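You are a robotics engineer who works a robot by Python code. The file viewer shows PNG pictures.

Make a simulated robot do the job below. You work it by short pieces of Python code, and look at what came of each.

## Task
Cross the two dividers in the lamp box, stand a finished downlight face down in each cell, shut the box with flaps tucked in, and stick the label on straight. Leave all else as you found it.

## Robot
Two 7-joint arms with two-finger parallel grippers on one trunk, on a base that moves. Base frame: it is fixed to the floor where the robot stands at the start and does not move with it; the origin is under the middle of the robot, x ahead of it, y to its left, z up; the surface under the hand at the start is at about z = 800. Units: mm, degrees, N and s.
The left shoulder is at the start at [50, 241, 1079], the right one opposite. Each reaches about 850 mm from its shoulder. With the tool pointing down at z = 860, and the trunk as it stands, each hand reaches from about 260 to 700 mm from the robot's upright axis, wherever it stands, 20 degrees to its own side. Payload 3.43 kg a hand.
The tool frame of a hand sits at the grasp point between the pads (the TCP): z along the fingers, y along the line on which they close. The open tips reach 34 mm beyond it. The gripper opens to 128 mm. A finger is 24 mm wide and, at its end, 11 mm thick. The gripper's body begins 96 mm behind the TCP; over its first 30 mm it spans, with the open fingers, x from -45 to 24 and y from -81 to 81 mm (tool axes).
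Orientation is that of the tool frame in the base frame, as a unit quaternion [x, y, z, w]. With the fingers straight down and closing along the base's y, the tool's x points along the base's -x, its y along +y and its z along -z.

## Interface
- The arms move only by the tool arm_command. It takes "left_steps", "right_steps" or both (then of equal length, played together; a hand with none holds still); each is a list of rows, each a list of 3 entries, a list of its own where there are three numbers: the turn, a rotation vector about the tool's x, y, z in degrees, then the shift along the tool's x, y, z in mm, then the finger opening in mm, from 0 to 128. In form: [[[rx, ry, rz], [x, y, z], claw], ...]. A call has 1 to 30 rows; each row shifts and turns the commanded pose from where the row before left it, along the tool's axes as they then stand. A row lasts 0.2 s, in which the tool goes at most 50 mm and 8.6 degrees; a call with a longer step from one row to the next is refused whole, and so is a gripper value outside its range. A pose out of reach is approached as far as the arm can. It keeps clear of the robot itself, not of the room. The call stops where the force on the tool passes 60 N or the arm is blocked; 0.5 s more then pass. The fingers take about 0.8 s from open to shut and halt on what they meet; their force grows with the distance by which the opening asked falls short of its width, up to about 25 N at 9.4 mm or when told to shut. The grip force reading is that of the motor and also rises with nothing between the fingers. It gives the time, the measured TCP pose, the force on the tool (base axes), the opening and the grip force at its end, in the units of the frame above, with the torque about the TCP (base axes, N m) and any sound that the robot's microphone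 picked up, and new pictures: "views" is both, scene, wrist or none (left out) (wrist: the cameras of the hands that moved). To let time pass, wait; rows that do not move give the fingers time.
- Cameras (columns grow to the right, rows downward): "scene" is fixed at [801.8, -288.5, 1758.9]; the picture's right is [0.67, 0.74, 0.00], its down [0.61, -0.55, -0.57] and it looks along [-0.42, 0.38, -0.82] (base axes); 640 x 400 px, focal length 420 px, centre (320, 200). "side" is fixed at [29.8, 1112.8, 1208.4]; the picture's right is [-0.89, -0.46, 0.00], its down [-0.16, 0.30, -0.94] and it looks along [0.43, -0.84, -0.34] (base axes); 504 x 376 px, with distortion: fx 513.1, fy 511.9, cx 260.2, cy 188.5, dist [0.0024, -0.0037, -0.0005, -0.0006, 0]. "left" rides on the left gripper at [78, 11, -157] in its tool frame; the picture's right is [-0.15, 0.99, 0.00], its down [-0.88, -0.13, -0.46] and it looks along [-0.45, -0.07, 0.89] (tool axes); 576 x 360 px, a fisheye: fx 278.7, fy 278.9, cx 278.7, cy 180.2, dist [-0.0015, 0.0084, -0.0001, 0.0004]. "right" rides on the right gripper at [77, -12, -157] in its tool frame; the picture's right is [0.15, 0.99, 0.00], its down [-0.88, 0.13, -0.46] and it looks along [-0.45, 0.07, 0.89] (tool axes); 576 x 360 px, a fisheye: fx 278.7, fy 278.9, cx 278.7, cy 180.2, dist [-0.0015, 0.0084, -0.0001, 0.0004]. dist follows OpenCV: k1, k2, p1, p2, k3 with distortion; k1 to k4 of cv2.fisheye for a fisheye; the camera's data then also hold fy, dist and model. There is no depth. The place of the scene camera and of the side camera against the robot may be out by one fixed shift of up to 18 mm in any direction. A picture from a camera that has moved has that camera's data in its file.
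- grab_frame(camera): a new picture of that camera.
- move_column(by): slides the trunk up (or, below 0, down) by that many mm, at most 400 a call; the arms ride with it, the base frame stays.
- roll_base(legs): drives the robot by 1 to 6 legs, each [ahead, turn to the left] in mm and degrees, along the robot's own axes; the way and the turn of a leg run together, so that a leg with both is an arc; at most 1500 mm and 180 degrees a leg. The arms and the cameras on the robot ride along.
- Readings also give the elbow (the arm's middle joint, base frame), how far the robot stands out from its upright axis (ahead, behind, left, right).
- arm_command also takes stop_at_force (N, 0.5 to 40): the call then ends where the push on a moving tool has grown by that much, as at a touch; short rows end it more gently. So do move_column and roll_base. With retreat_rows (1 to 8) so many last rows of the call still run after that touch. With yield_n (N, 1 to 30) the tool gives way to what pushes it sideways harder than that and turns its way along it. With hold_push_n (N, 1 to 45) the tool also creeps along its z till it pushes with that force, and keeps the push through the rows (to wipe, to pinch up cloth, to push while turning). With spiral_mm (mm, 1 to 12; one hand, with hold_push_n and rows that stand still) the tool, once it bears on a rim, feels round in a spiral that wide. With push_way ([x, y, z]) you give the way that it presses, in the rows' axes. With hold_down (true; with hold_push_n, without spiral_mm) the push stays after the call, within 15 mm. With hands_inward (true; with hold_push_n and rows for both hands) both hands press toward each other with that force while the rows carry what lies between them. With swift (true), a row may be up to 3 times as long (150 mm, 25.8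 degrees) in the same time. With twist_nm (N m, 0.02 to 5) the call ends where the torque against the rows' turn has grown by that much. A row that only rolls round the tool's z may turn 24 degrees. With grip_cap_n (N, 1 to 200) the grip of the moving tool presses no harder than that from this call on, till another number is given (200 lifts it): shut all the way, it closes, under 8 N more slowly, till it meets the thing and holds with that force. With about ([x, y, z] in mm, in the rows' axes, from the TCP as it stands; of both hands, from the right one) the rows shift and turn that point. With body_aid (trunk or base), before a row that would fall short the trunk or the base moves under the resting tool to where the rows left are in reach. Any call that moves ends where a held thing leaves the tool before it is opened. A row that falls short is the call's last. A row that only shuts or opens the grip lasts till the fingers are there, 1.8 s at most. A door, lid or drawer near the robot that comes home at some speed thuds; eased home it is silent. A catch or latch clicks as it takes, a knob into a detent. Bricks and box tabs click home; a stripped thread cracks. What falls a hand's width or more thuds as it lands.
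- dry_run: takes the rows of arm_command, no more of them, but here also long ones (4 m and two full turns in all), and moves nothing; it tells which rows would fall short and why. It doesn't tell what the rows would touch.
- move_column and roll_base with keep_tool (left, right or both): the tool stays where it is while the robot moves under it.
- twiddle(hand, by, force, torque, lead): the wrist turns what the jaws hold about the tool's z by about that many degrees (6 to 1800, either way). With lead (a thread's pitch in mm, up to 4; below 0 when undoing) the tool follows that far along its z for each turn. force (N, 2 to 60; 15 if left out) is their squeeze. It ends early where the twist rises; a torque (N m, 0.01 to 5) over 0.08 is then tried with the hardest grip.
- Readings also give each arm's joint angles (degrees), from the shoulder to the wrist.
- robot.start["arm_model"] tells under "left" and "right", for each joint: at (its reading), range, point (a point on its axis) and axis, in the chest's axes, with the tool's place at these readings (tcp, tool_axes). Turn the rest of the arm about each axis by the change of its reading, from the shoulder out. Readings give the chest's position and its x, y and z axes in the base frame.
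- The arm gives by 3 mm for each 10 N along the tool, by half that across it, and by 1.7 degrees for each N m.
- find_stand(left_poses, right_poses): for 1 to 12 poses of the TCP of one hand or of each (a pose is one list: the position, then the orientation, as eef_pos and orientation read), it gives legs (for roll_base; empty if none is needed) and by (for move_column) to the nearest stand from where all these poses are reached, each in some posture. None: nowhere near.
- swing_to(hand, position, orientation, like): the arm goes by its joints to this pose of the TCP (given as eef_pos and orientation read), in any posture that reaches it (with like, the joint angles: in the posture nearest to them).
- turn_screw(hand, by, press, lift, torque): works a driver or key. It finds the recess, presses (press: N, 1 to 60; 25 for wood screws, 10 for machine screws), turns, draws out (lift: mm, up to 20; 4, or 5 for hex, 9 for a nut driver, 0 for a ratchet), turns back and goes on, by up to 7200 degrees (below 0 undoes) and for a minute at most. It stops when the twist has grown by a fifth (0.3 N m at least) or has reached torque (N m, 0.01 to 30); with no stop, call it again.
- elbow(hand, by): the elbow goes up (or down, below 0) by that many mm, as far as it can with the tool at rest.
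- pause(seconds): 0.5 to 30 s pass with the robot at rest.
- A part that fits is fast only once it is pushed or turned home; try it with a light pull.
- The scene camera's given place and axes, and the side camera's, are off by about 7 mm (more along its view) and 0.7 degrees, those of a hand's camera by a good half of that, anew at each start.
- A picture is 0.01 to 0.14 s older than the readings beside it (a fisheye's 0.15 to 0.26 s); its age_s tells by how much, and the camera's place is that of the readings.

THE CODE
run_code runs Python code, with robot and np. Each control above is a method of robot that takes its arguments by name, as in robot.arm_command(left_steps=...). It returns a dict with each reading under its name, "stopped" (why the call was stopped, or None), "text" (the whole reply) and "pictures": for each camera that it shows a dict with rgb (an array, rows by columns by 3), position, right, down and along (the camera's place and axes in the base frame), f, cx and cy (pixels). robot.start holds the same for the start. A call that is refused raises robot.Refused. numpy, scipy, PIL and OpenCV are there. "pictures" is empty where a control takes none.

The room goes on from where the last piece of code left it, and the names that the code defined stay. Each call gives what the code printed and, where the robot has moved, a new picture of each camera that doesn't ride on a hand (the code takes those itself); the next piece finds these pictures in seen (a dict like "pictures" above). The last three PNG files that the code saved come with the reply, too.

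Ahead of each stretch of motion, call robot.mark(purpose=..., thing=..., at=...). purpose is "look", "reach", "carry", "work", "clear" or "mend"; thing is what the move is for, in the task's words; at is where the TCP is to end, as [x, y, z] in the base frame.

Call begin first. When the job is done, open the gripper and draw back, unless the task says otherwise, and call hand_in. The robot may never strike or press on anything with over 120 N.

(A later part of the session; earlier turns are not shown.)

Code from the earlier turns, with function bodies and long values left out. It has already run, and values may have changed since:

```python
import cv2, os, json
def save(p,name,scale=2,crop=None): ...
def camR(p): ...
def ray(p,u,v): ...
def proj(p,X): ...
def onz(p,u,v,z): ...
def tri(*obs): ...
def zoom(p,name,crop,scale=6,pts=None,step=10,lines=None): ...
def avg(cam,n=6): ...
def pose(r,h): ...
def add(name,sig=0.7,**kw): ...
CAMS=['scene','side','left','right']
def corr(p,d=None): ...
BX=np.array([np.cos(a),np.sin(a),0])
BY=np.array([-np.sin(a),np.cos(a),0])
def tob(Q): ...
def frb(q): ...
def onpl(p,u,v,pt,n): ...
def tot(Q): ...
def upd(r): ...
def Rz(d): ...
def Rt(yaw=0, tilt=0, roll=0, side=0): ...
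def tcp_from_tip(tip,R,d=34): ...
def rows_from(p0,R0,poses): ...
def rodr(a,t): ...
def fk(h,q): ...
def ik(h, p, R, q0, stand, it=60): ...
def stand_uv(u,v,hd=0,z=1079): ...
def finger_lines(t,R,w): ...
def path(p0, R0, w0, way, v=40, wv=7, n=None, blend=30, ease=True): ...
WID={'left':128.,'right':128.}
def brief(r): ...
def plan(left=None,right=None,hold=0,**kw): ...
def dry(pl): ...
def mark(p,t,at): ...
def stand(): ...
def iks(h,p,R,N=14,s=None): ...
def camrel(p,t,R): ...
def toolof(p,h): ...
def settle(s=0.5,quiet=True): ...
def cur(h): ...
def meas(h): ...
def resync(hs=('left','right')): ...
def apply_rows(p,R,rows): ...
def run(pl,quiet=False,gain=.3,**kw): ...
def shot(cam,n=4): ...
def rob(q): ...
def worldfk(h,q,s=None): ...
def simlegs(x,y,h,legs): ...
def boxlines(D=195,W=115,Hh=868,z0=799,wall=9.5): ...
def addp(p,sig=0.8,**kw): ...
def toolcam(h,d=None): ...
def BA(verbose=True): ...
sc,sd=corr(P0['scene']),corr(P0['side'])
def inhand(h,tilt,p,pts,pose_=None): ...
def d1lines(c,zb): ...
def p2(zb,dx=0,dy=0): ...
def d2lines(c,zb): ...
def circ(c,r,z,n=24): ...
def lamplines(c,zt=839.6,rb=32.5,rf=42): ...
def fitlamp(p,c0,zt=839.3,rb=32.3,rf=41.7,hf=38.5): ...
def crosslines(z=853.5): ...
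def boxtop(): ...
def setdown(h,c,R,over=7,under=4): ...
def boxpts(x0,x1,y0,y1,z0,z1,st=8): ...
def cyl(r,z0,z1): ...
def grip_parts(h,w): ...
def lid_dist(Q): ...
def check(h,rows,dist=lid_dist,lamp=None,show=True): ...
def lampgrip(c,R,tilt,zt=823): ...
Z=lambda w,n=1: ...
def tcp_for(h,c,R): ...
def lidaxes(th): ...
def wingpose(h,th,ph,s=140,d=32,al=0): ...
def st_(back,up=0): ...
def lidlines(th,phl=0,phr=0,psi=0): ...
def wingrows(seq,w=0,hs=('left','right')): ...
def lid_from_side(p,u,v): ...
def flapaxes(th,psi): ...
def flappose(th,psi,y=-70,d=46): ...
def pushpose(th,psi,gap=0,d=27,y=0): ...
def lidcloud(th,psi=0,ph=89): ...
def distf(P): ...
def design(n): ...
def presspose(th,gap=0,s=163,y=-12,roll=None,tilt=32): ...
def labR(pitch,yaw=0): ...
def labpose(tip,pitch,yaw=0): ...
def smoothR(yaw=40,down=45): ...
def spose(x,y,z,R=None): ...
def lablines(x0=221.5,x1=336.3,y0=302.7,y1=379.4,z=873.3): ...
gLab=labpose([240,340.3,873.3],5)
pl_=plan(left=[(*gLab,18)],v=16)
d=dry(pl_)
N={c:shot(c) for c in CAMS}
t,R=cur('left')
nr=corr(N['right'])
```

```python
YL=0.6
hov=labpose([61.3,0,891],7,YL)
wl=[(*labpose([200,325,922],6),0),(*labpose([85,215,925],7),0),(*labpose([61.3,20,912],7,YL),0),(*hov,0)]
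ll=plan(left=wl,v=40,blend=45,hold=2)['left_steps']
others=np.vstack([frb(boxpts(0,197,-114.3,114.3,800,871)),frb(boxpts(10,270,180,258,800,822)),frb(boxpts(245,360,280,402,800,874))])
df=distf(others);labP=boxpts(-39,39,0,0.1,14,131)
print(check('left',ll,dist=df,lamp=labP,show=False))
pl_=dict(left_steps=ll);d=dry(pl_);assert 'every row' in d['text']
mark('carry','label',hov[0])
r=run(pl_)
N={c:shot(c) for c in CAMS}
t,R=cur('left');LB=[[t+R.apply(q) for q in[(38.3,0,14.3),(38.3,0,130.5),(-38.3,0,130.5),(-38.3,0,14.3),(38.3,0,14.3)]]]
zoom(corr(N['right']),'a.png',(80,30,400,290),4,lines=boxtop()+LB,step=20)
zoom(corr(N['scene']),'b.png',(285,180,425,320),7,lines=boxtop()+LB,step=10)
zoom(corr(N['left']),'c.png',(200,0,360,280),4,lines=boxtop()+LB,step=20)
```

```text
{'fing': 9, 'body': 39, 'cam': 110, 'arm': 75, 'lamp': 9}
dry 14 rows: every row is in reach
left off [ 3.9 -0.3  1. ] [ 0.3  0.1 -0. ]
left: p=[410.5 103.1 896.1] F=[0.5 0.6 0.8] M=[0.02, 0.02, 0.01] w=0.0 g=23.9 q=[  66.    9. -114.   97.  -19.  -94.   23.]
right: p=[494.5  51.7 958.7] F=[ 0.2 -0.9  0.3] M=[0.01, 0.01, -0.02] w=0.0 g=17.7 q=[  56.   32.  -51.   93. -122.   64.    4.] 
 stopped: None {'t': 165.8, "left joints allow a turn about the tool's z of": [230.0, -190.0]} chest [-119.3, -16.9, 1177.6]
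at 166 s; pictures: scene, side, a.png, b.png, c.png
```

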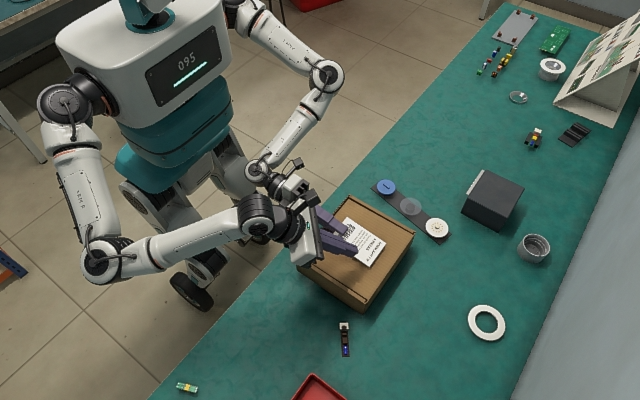

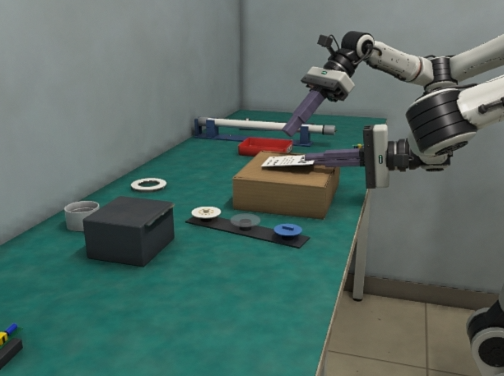

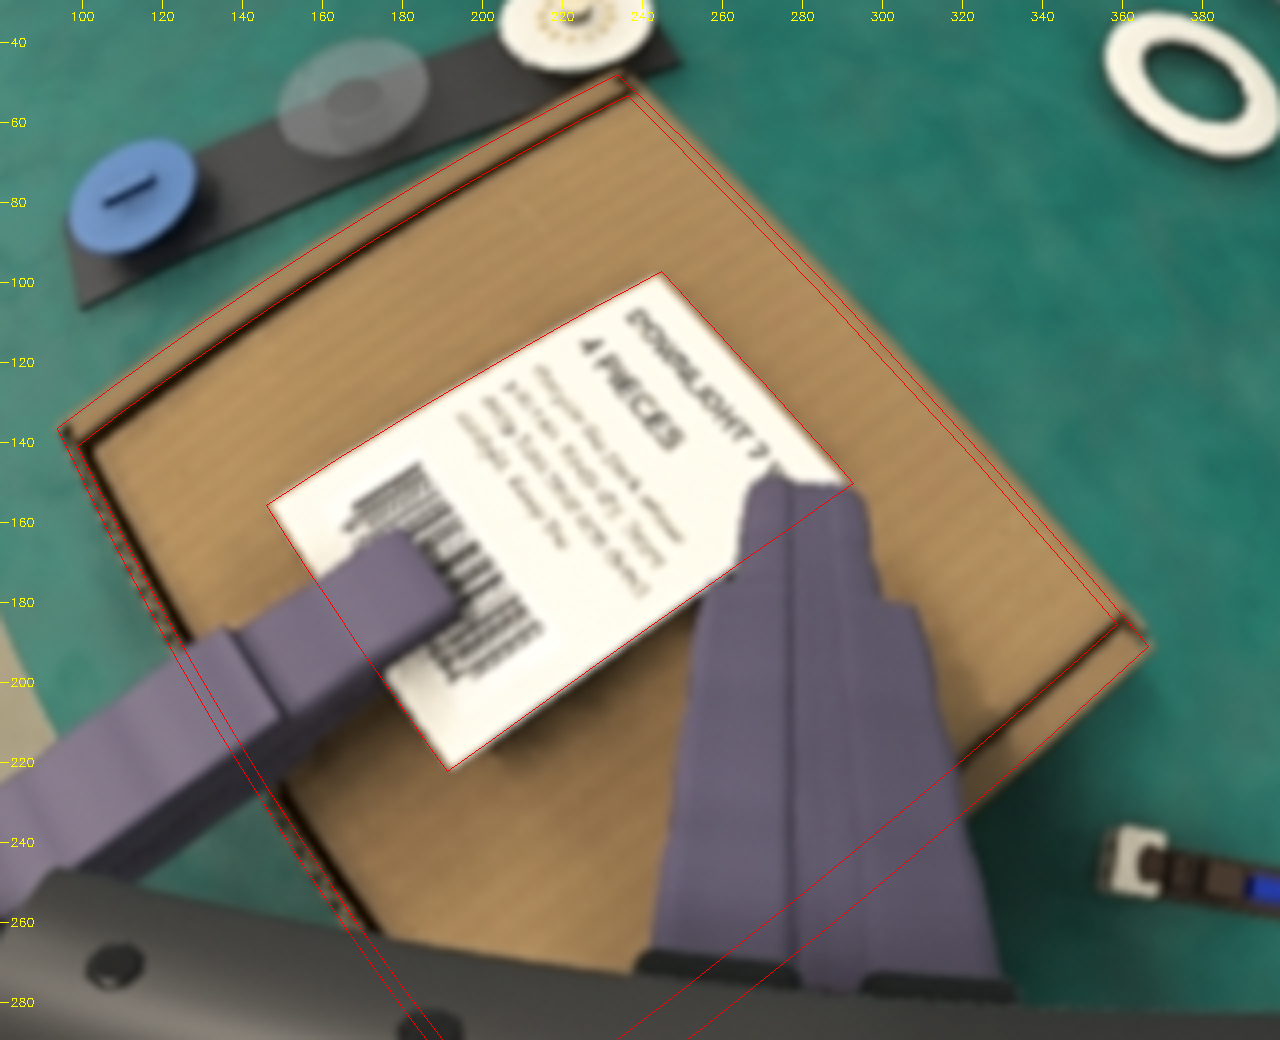

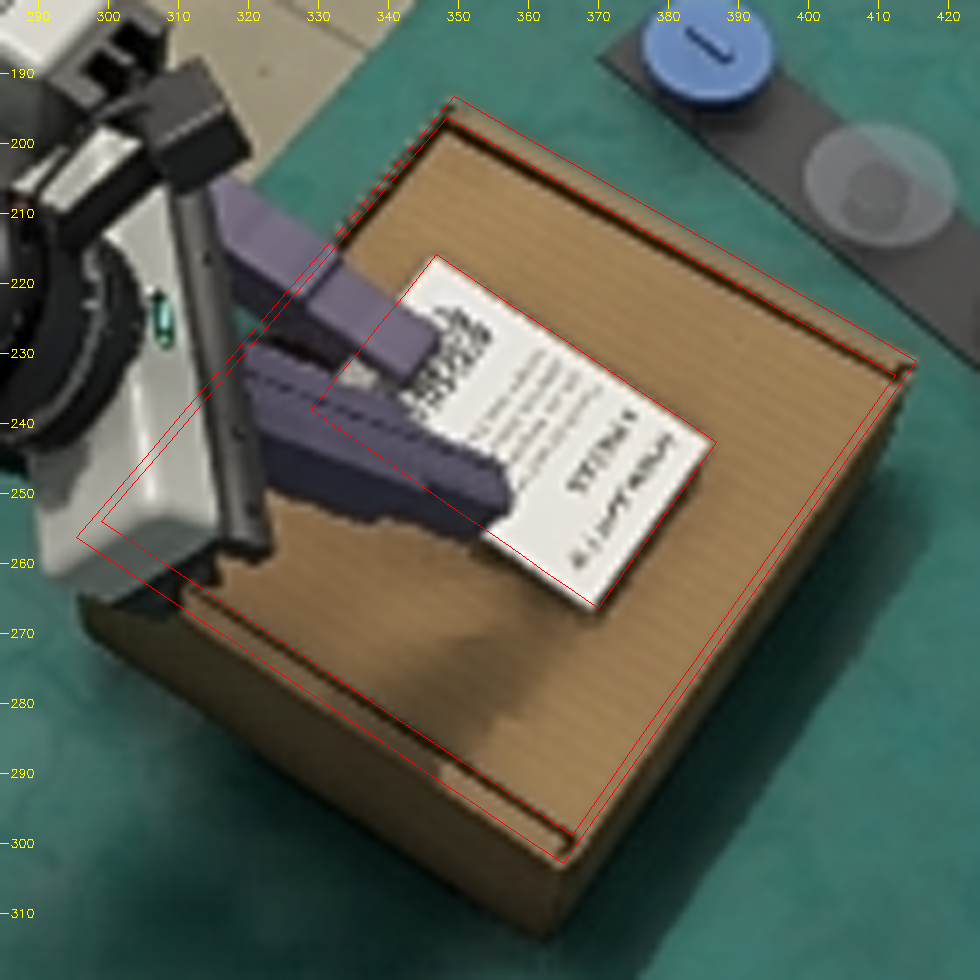

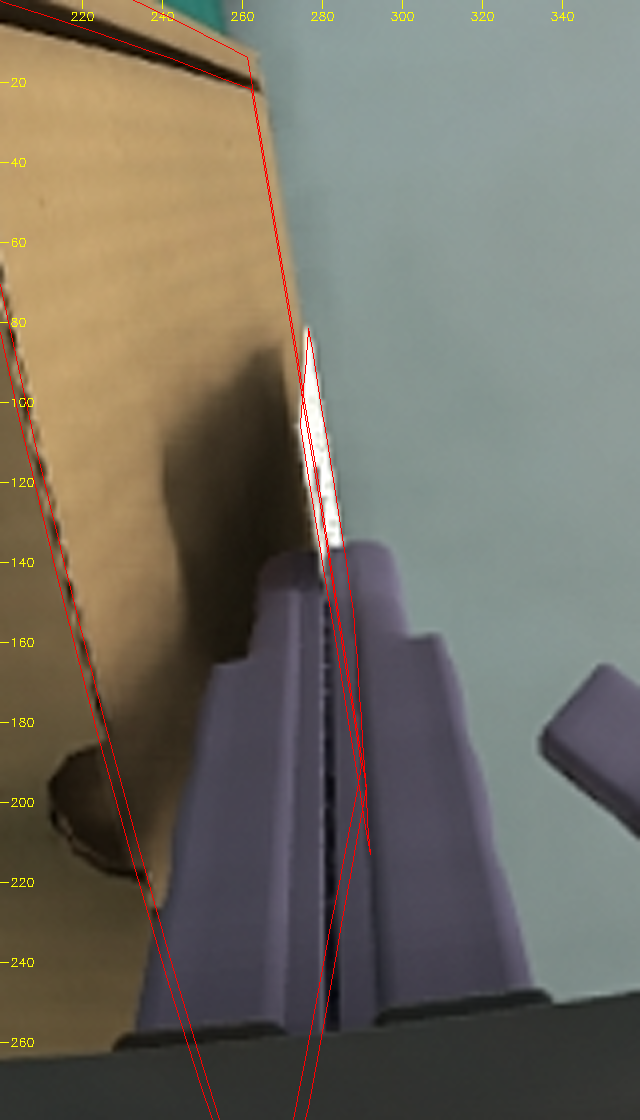

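```python
YL=0.25
mark('carry','label',labpose([61,0,882],7,YL)[0])
pl_=plan(left=[(*labpose([61,0,885],7,YL),0)],right=[(*spose(147,-8,900),0),(*spose(148,0,880),0)],v=24,blend=12)
d=dry(pl_);assert 'every row' in d['text']
r=run(pl_)
r=run(plan(left=[(*labpose([61,0,879.5],7,YL),0)],n=4,ease=False),stop_at_force=1.8)
print(tob(meas('left')[0]+meas('left')[1].apply([0,0,34])))
N={c:shot(c) for c in CAMS}
zoom(corr(N['left']),'c.png',(220,40,340,240),5,step=20)
zoom(corr(N['side']),'a.png',(225,130,360,200),9,step=10)
```

```text
dry 5 rows: every row is in reach
left off [ 0.8 -0.8  0.3] [ 0.3  0.4 -0.2]
right off [-1.2  1.1 -1.3] [-0.   0.1 -0.3]
left: p=[407.1 102.8 889.4] F=[-0.8 -0.1  0.8] M=[0.0, -0.01, -0.01] w=0.0 g=23.0 q=[  66.    9. -114.   96.  -20.  -94.   23.]
right: p=[514.8 116.3 911.2] F=[ 0.4 -0.4  0.3] M=[0.01, -0.04, 0.0] w=0.0 g=17.8 q=[  57.   20.  -56.   78. -127.   57.    2.] 
 stopped: None {'t': 167.2, "left joints allow a turn about the tool's z of": [230.0, -190.0], "right joints allow a turn about the tool's z of": [200.0, -190.0]} chest [-119.2, -17.0, 1177.6]
left off [0.2 0.8 2.1] [-0.1 -0.1  0. ]
left: p=[406.5 104.4 885.7] F=[ 0.6 -0.5  0. ] M=[0.01, -0.04, -0.02] w=0.0 g=24.5 q=[  66.    9. -115.   96.  -21.  -93.   24.]
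right: p=[514.7 116.1 911.6] F=[ 0.4 -0.3  0.4] M=[0.03, 0.0, 0.02] w=0.0 g=17.8 q=[  57.   20.  -56.   78. -127.   57.    2.] 
 stopped: stopped in row 4 (left hand): the force on the tool changed by as much as was asked; the commanded pose now lies on the row's line, as far along as the tool got {'t': 168.6, "left joints allow a turn about the tool's z of": [230.0, -190.0], 'stopped in row 4 (left hand)': "the force on the tool changed by as much as was asked; the commanded pose now lies on the row's line, as far along as the tool got"} chest [-119.3, -17.0, 1177.6]
[ 61.4   0.7 881.6]
at 169 s; pictures: scene, side, c.png, a.png
```

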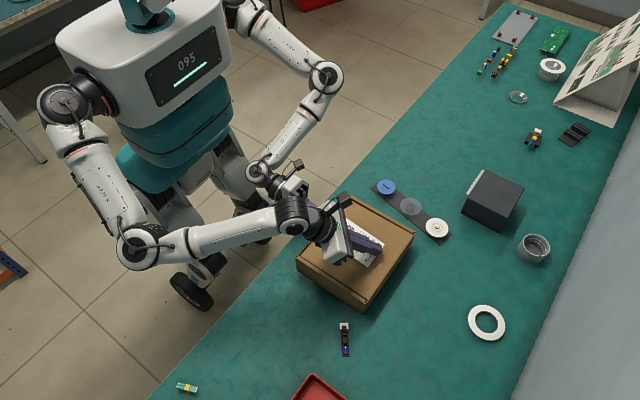

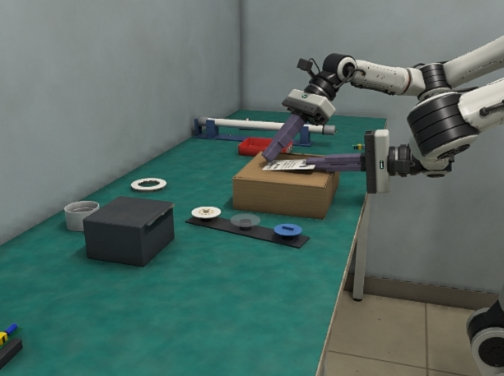

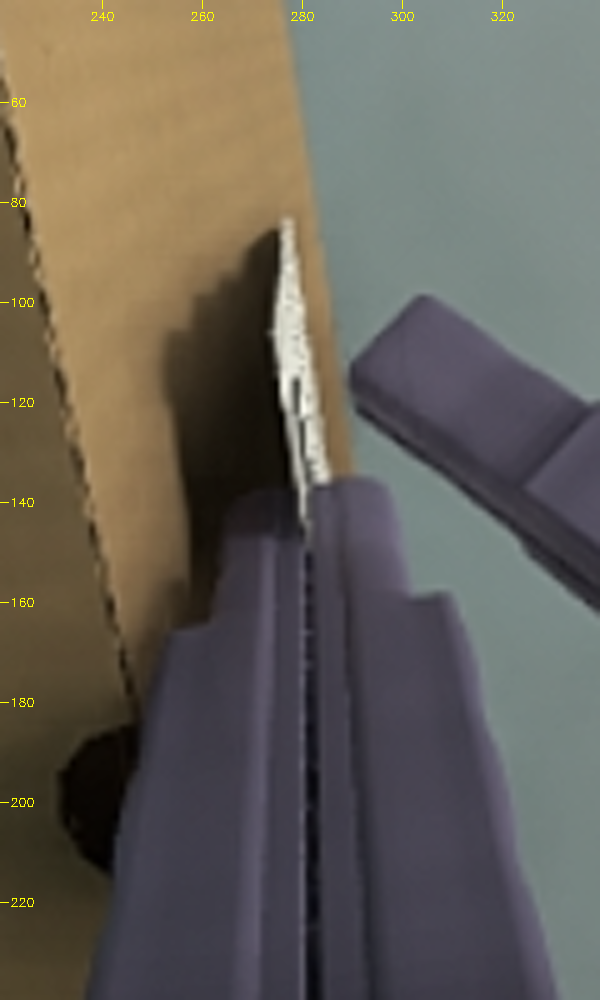

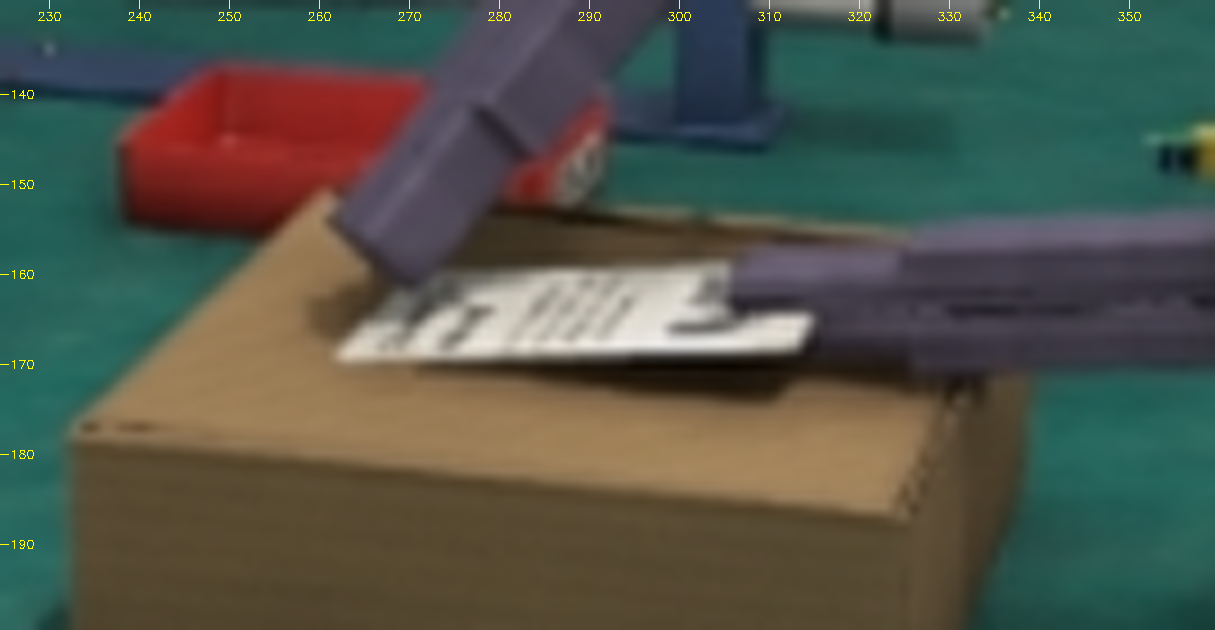

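```python
t,R=cur('right')
pw=[float(x) for x in R.inv().apply([0,0,-1])]
mark('work','label',spose(148,0,872)[0])
r=run(dict(right_steps=Z(0,6)),hold_push_n=3,push_way=pw,hold_down=True)
print(tob(meas('right')[0]+meas('right')[1].apply([-12,0,34])))
N={c:shot(c) for c in CAMS}
zoom(corr(N['left']),'c.png',(220,40,340,240),5,step=20)
zoom(corr(N['right']),'a.png',(100,30,420,290),3,step=20)
```

```text
right off [-0.6  0.2 -6.7] [-0.1 -0.  -0.3]
left: p=[406.5 104.4 885.8] F=[1.2 1.  0.6] M=[0.03, -0.02, -0.02] w=0.0 g=23.9 q=[  66.    9. -115.   96.  -21.  -93.   24.]
right: p=[515.  115.7 905.4] F=[ 0.6 -0.6  2. ] M=[0.04, -0.02, -0.05] w=0.0 g=17.3 q=[  56.   20.  -56.   78. -127.   56.    2.] 
 stopped: None {'t': 170.2, "right joints allow a turn about the tool's z of": [200.0, -190.0]} chest [-119.4, -17.0, 1177.7]
[147.3   0.6 872.9]
at 170 s; pictures: scene, side, c.png, a.png
```

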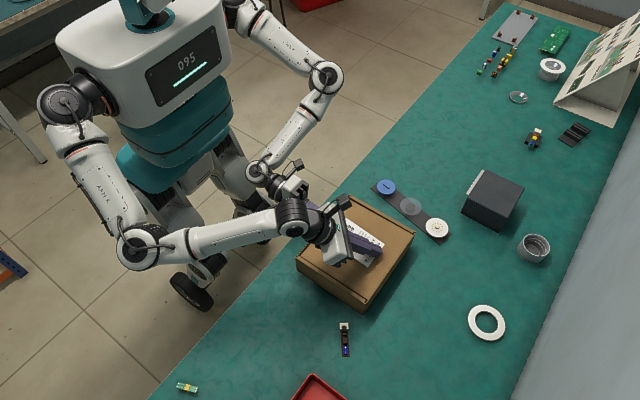

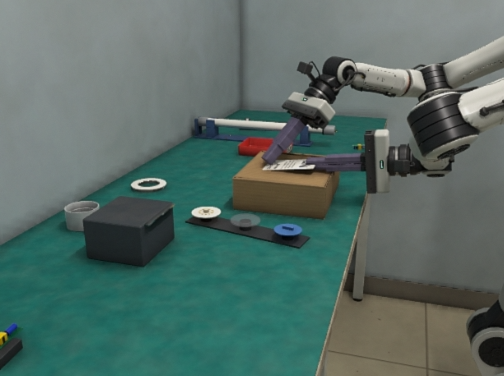

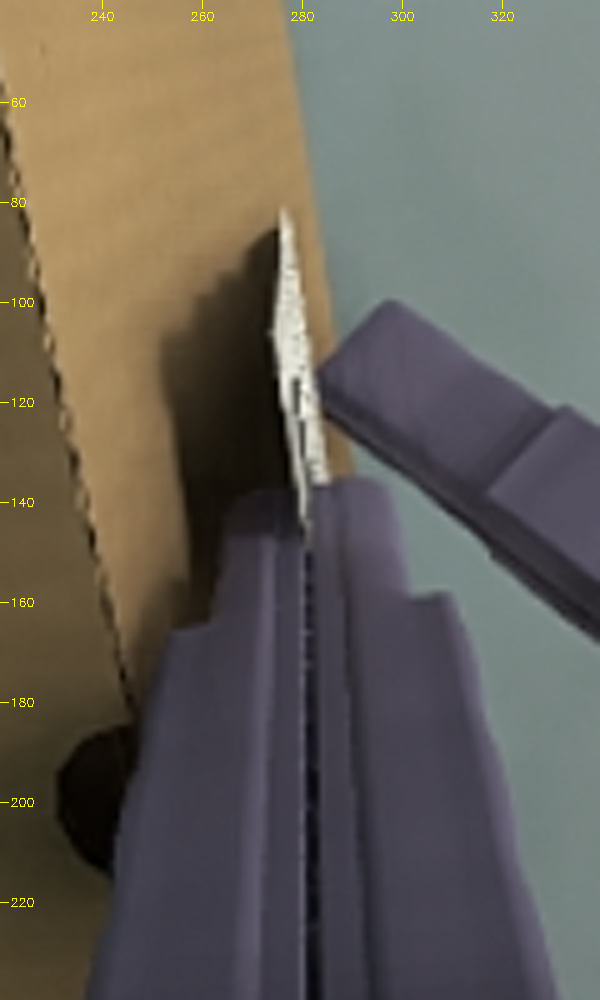

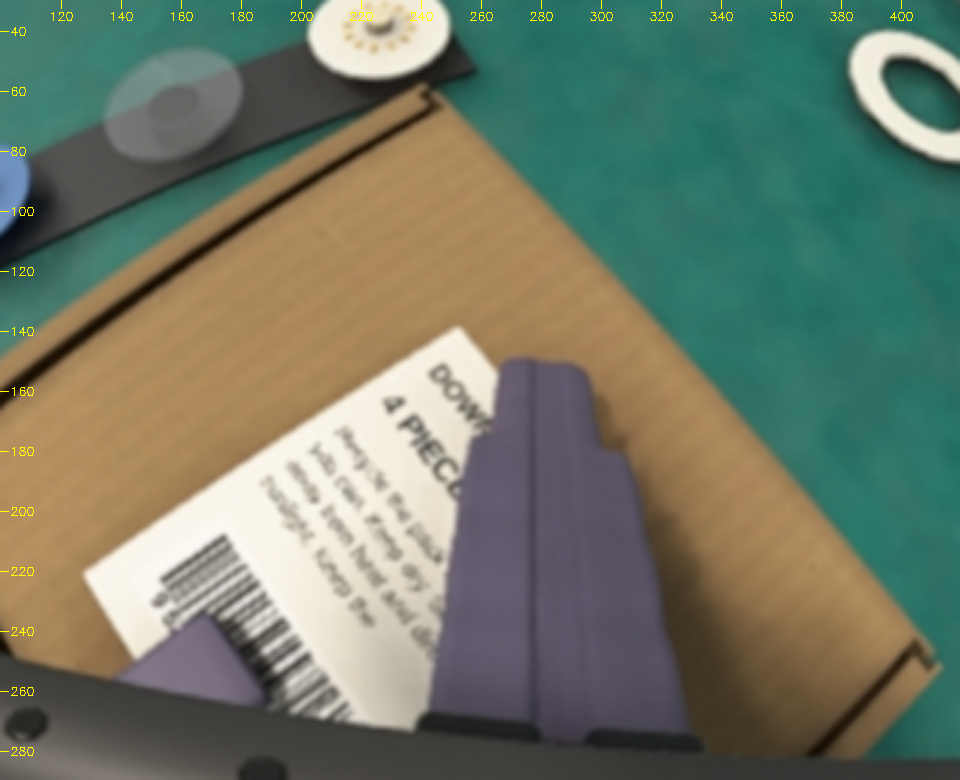

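```python
t,R=cur('left')
ll=[[[0,0,0],[0,1.5,0],5],[[0,0,0],[0,0,0],5],[[0,0,0],[0,0,-7],5],[[0,0,0],[0,0,-12],5],[[0,0,0],[0,0,-14],5],[[0,0,0],[0,4,-16],5],[[0,0,0],[0,8,-10],5],[[0,0,0],[0,0,0],5]]
print(R.apply([0,1,0]))
mark('clear','label',t-R.apply([0,0,59]))
r=run(dict(left_steps=ll))
resync(['right'])
print(tob(meas('right')[0]+meas('right')[1].apply([-12,0,34])))
N={c:shot(c) for c in CAMS}
zoom(corr(N['left']),'c.png',(190,20,340,240),5,step=20)
def labon(cx=99.3,cy=0): return [[frb([cx+x,cy+y,869.3+x*.02]) for x,y in[(-58,-38.3),(58,-38.3),(58,38.3),(-58,38.3),(-58,-38.3)]]]
zoom(corr(N['right']),'a.png',(80,30,420,290),3,step=20,lines=labon()+boxtop())
zoom(corr(N['side']),'b.png',(225,130,360,200),9,step=10)
```

```text
[0.1 0.  1. ]
left off [-1.6 -0.8  0.7] [0. 0. 0.]
left: p=[349.2  91.9 906.9] F=[ 0.7  0.5 -0.1] M=[0.01, 0.01, 0.02] w=4.1 g=0.1 q=[  65.   10. -116.  108.  -22. -104.   20.]
right: p=[513.6 115.  903.4] F=[-0.5 -0.7  3. ] M=[0.05, -0.02, 0.02] w=0.0 g=17.5 q=[  56.   20.  -56.   78. -127.   56.    2.] 
 stopped: None {'t': 172.0, "left joints allow a turn about the tool's z of": [150.0, -190.0]} chest [-119.5, -17.2, 1176.4]
[145.8   0.2 870.9]
at 172 s; pictures: scene, side, c.png, a.png, b.png
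```

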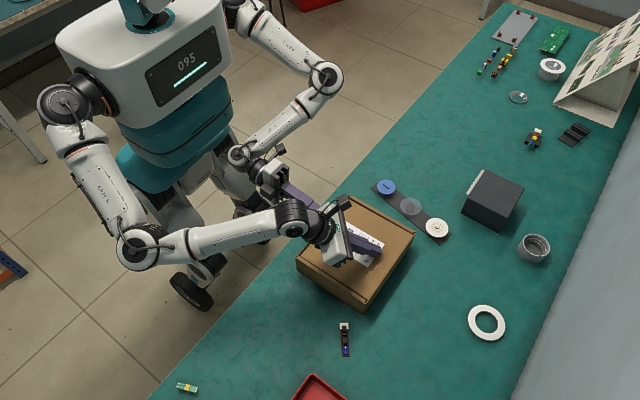

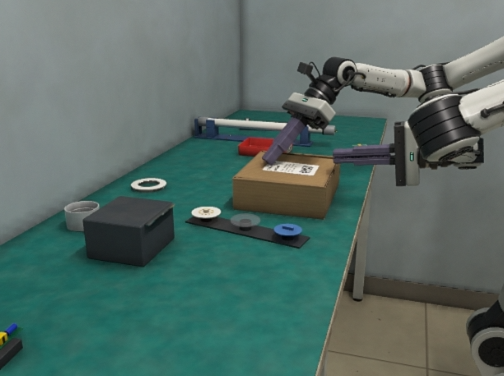

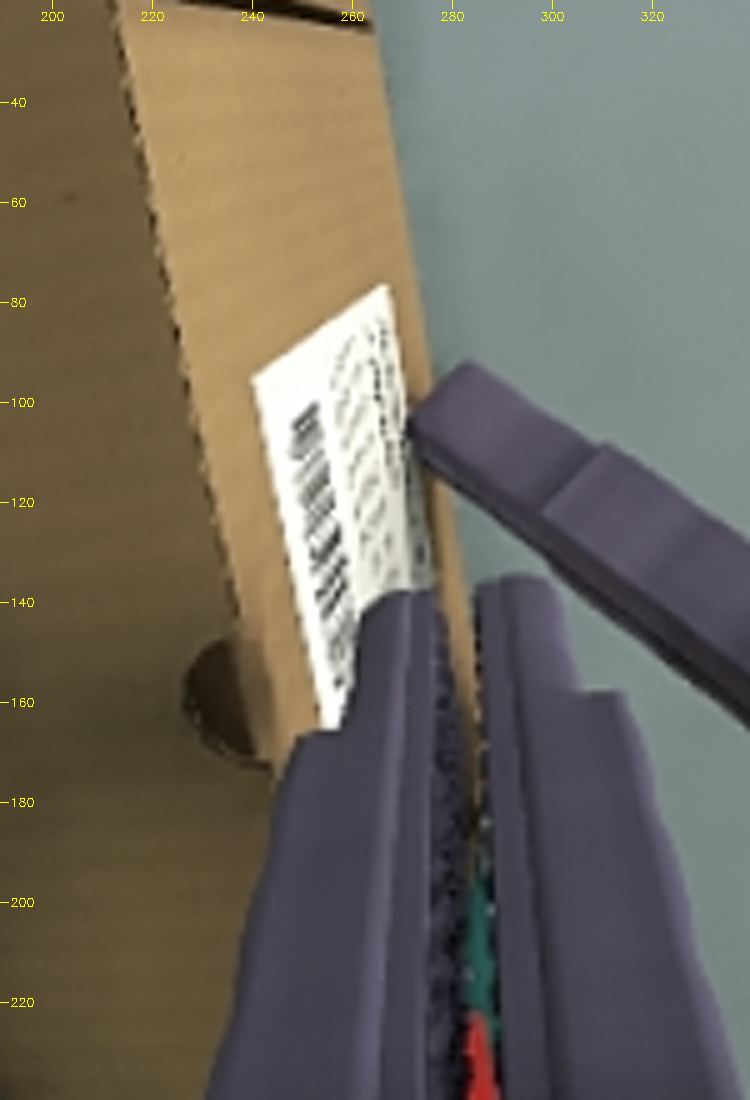

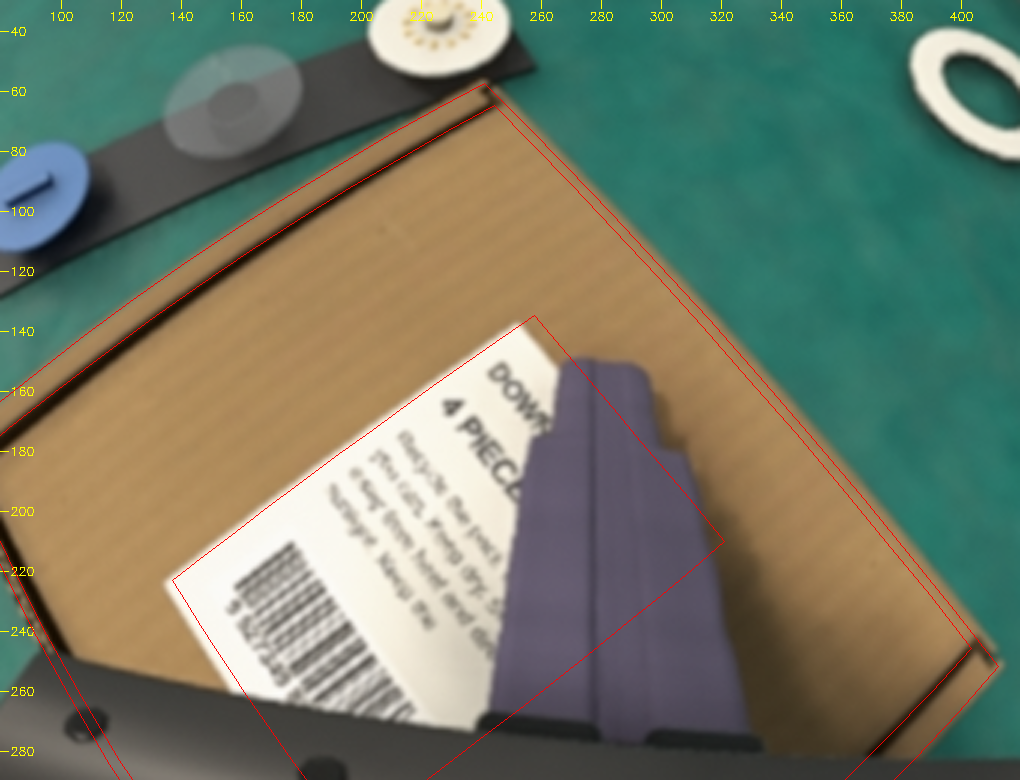

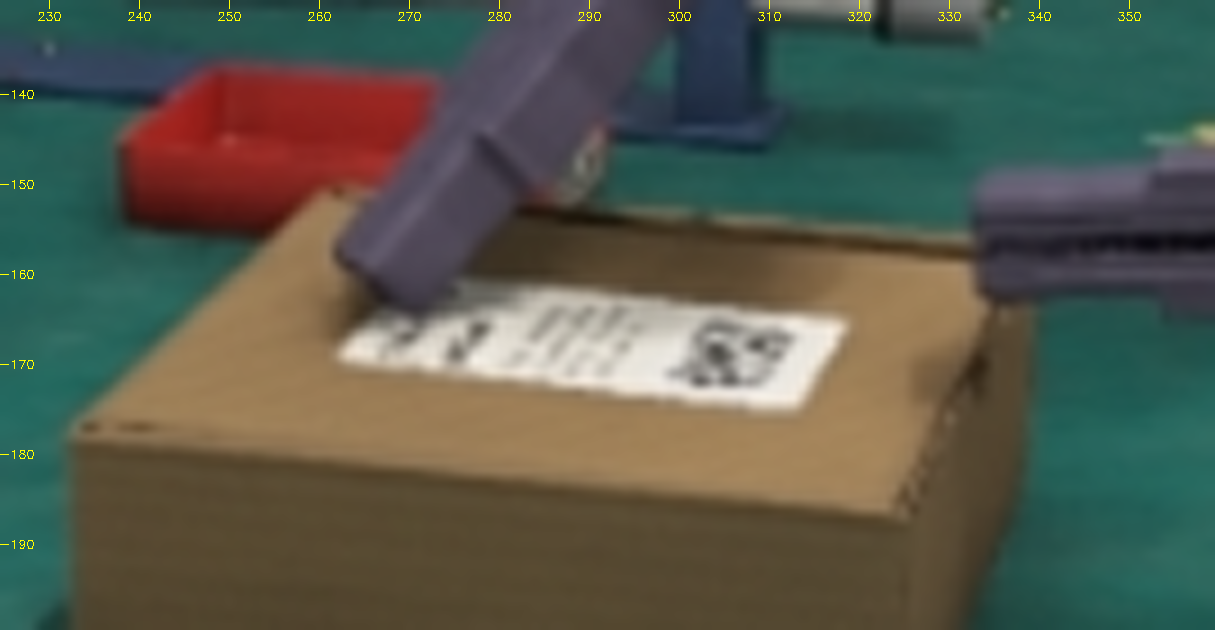

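```python
restL=labpose([20,250,990],25)
WID['left']=5
pl_=plan(left=[(*labpose([0,90,950],14),40),(*restL,90)],blend=40)
d=dry(pl_);assert 'every row' in d['text']
mark('clear','label',restL[0])
r=run(pl_,quiet=True)
resync(['right']);t,R=cur('right')
pw=[float(x) for x in R.inv().apply([0,0,-1])]
mark('work','label',spose(125,0,870)[0])
r=run(dict(right_steps=Z(0,6)),hold_push_n=11,push_way=pw)
t,R=cur('right')
def wipe(pts,step=11):
    t,R=cur('right');c=tob(t+R.apply([-12,0,34]))[:2];rows=[]
    for p in pts:
        p=np.array(p,float);n=int(np.ceil(np.linalg.norm(p-c)/step));dv=(p-c)/n
        v=dv[0]*BX+dv[1]*BY+np.array([0,0,dv[0]*0.02])
        rows+=[[[0,0,0],[float(x) for x in R.inv().apply(v)],0] for i in range(n)];c=p
    return rows
r=run(dict(right_steps=Z(0,2)+wipe([(128,0)],step=6)),hold_push_n=5,push_way=pw)
N={c:shot(c) for c in CAMS}
zoom(corr(N['right']),'a.png',(80,30,420,290),3,step=20,lines=labon()+boxtop())
zoom(corr(N['side']),'b.png',(225,130,360,200),9,step=10)
```

```text
dry 8 rows: every row is in reach
right off [ 0.3  0.3 -0.4] [-0.   0.7 -0.2]
left: p=[ 316.3  340.2 1005.1] F=[-0.1  0.8 -0.6] M=[0.03, 0.02, 0.02] w=90.1 g=0.1 q=[  94.   68. -111.  138.   10.  -66.    3.]
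right: p=[513.9 115.3 903. ] F=[-0.9 -3.1 10.7] M=[0.09, -0.05, 0.01] w=0.0 g=17.8 q=[  56.   20.  -56.   78. -128.   56.    2.] 
 stopped: None {'t': 175.5, "right joints allow a turn about the tool's z of": [200.0, -190.0]} chest [-119.8, -16.7, 1172.9]
right off [1.  1.9 0.9] [-0.2 -0.1  0.1]
left: p=[ 317.8  339.7 1004.9] F=[-0.4 -0.6  0.4] M=[0.01, 0.02, 0.0] w=90.1 g=0.0 q=[  94.   68. -111.  138.   10.  -66.    3.]
right: p=[497.  112.8 903.5] F=[2.1 0.4 5. ] M=[0.08, -0.12, -0.02] w=0.0 g=17.2 q=[  55.   22.  -56.   84. -130.   57.    5.] 
 stopped: None {'t': 177.1, "right joints allow a turn about the tool's z of": [200.0, -260.0]} chest [-119.9, -16.6, 1174.0]
at 177 s; pictures: scene, side, a.png, b.png
```

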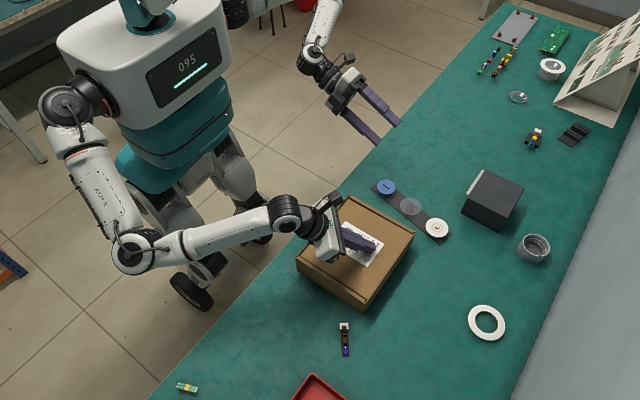

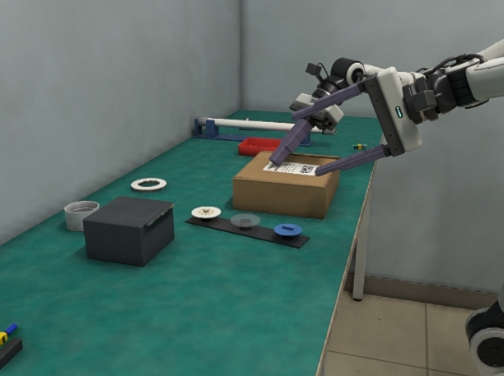

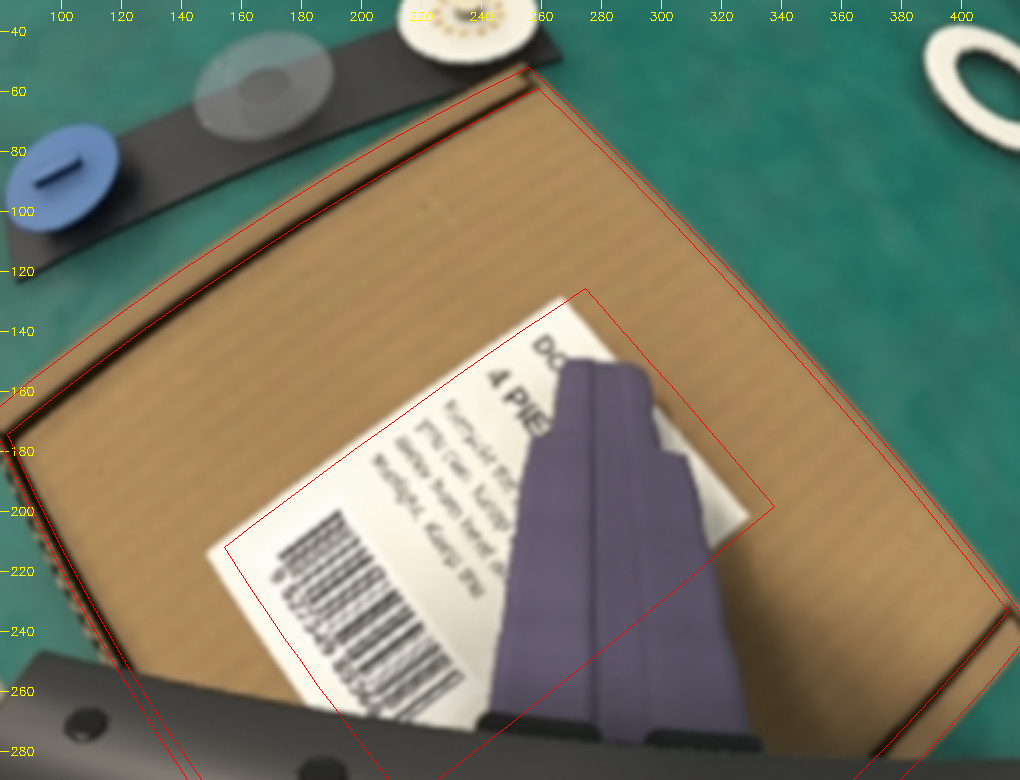

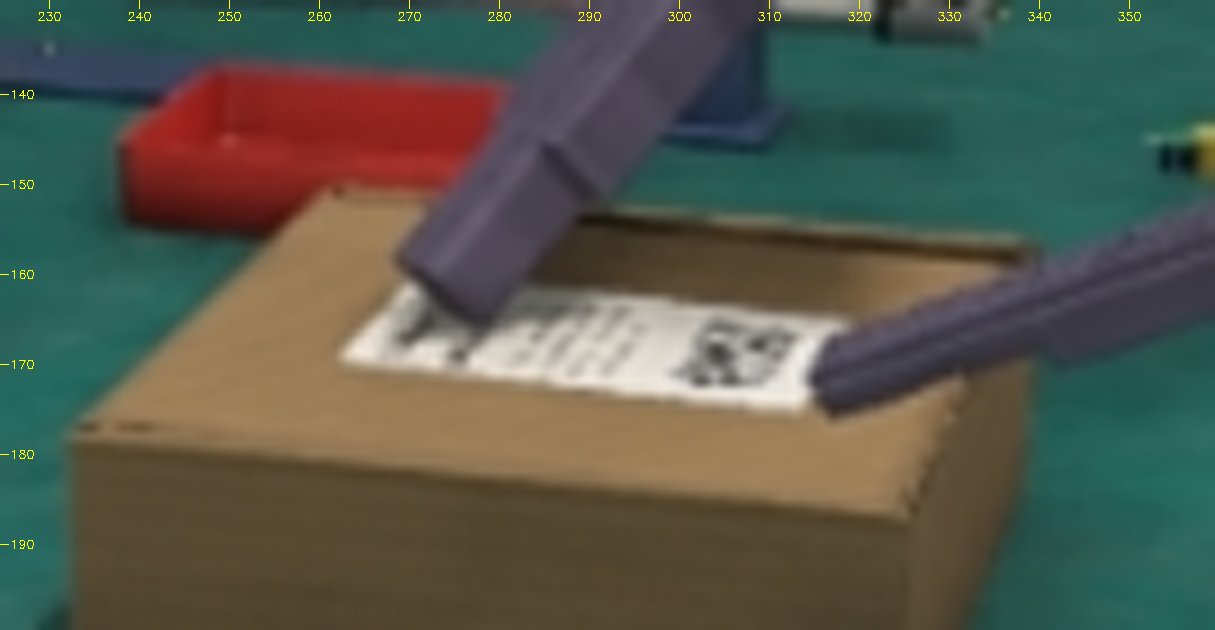

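```python
def subcorner(p,uv,win=5):
    g=cv2.cvtColor(np.asarray(p['rgb']).astype(np.uint8),cv2.COLOR_RGB2HSV)[...,1].astype(np.float32)
    c=np.array([[uv]],np.float32);cv2.cornerSubPix(g,c,(win,win),(-1,-1),(3,40,.01));return c[0,0]
def labpos(p,guess,z=869.5):
    return [tob(onz(p,*subcorner(p,proj(p,frb([*g,z]))),z+(g[0]-99)*.02)) for g in guess]
nr=corr(N['right'])
print(labpos(nr,[(38,39),(153,39),(153,-37)]))
print('box BL',tob(onz(nr,255.5,51.5,869)))
r=run(dict(right_steps=Z(0,1)+wipe([(52,0)],step=9)+Z(0,2)),hold_push_n=9,push_way=pw)
N={c:shot(c) for c in CAMS};nr=corr(N['right'])
print(labpos(nr,[(38,39),(153,39),(153,-37)]))
zoom(nr,'a.png',(130,20,470,290),3,step=20,lines=labon(96,1)+boxtop())
zoom(corr(N['side']),'b.png',(225,130,360,200),9,step=10)
```

```text
[array([ 36.2,  40. , 868.3]), array([150.7,  40.2, 870.6]), array([150.6, -36.4, 870.6])]
box BL [195.8 114.7 869. ]
right off [ 1.4  0.6 -1.3] [-0.1  0.3 -0.1]
left: p=[ 317.7  339.8 1004.9] F=[-0.2  0.5  0.2] M=[0.0, -0.03, -0.01] w=90.1 g=0.1 q=[  94.   68. -111.  138.   10.  -66.    3.]
right: p=[422.9  96.2 900.7] F=[3.  1.7 8. ] M=[0.11, -0.18, -0.05] w=0.0 g=17.2 q=[  48.   28.  -57.  104. -138.   62.   17.] 
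 stopped: None {'t': 179.7, "right joints allow a turn about the tool's z of": [190.0, -280.0]} chest [-120.0, -16.6, 1174.0]
[array([ 35.4,  39.6, 868.3]), array([149.7,  40.2, 870.6]), array([149.5, -36.3, 870.6])]
at 180 s; pictures: scene, side, a.png, b.png
```

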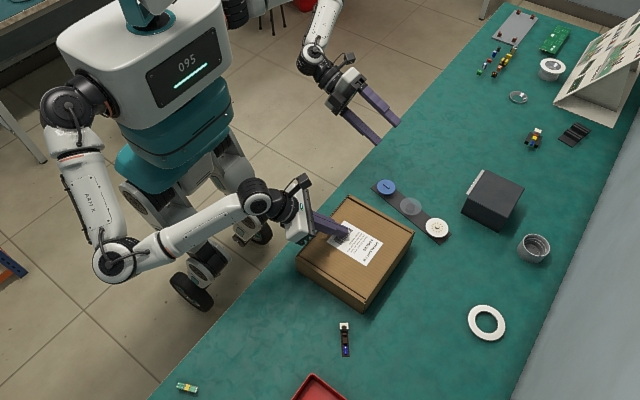

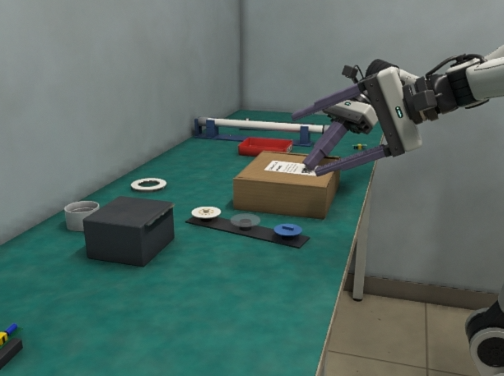

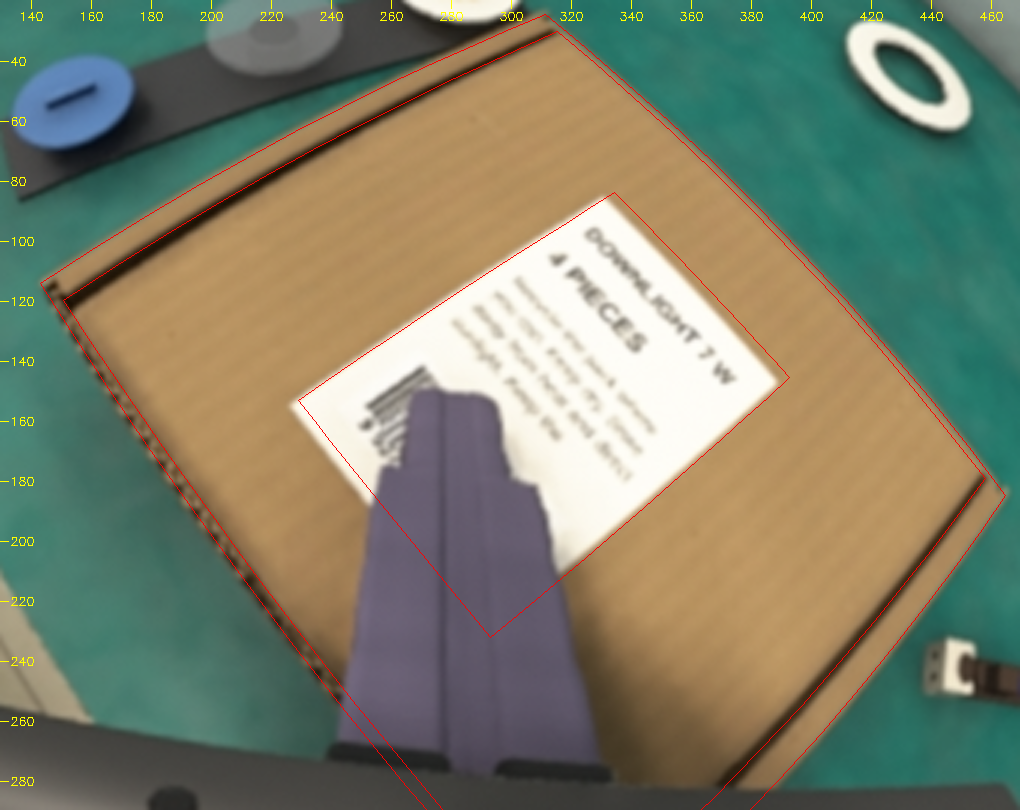

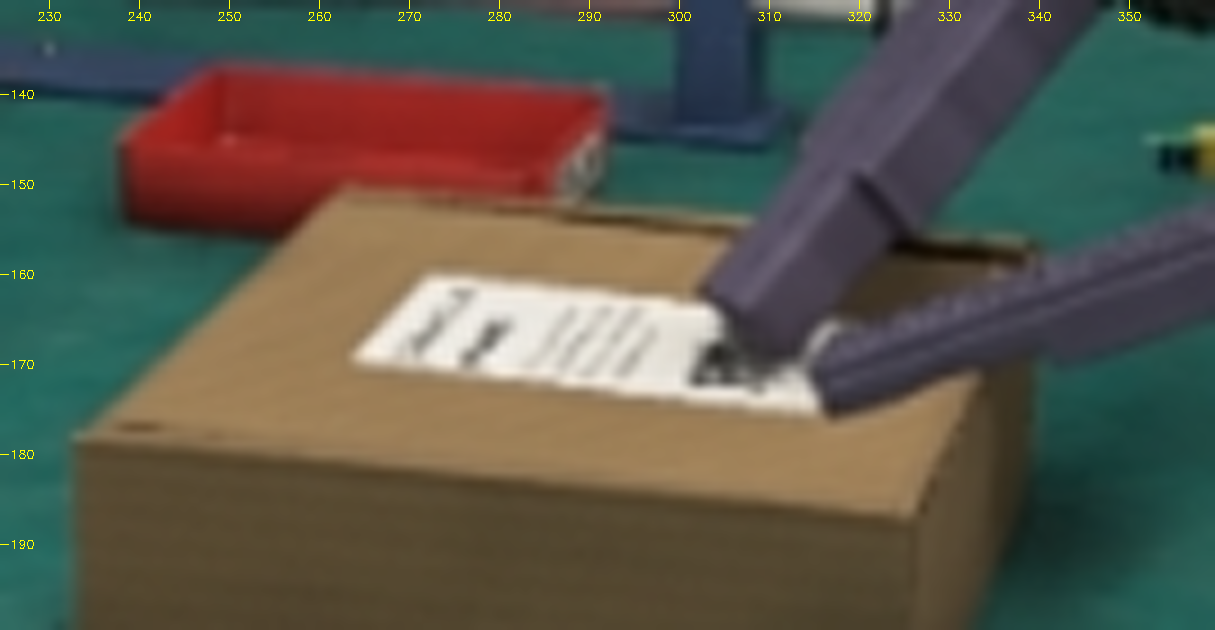

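```python
import inspect
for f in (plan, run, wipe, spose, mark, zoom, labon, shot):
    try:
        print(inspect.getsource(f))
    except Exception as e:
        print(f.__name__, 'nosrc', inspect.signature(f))
print(cur('right')[0], cur('left')[0], pw, WID)
ps = robot.grab_frame(camera='scene')
print(type(ps), ps.keys() if hasattr(ps,'keys') else None)
```

```text
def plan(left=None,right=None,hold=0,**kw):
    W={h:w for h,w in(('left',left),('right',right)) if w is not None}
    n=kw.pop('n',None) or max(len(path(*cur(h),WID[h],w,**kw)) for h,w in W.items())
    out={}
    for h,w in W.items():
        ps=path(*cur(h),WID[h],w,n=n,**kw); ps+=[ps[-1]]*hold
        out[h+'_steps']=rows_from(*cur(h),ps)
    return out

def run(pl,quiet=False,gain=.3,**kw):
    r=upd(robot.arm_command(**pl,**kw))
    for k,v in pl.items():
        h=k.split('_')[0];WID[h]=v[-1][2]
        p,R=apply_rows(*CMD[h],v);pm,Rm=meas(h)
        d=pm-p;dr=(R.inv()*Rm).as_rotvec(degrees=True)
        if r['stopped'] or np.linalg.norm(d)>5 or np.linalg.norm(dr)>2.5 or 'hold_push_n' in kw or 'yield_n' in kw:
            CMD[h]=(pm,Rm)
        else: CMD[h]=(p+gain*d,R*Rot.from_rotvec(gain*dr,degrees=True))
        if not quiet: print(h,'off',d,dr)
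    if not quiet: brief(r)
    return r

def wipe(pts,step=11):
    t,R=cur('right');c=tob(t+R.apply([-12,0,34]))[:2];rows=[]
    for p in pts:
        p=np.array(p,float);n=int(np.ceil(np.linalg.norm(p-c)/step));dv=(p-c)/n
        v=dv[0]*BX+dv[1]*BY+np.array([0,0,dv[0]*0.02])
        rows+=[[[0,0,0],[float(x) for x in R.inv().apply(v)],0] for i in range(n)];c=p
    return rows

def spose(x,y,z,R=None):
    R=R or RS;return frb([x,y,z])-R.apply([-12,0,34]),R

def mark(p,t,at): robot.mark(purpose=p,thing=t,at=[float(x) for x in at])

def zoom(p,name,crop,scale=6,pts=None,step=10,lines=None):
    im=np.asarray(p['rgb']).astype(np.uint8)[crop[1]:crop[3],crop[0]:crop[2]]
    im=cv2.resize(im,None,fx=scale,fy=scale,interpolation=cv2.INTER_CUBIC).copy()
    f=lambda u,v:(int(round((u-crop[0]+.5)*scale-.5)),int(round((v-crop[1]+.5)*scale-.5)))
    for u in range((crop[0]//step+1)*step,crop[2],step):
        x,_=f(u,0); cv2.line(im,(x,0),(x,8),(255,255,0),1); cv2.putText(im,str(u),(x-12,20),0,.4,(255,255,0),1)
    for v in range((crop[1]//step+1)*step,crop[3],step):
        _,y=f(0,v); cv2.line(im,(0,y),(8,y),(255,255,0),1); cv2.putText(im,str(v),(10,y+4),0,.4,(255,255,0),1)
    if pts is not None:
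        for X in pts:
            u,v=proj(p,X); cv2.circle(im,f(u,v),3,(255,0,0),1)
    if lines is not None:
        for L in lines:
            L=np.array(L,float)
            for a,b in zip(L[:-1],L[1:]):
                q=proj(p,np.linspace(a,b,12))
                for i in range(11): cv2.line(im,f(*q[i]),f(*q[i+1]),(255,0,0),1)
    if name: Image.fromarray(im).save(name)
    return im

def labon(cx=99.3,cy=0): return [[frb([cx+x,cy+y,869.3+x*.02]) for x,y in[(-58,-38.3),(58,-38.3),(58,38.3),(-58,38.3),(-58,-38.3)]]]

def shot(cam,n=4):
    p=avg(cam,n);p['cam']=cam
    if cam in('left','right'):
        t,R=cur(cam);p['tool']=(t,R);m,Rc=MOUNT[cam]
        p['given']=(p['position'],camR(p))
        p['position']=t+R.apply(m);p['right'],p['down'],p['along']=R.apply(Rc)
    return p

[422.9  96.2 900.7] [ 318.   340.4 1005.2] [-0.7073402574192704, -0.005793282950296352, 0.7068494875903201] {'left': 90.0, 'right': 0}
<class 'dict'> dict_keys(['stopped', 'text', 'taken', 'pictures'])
at 180 s; pictures: none, as the robot has not moved
```

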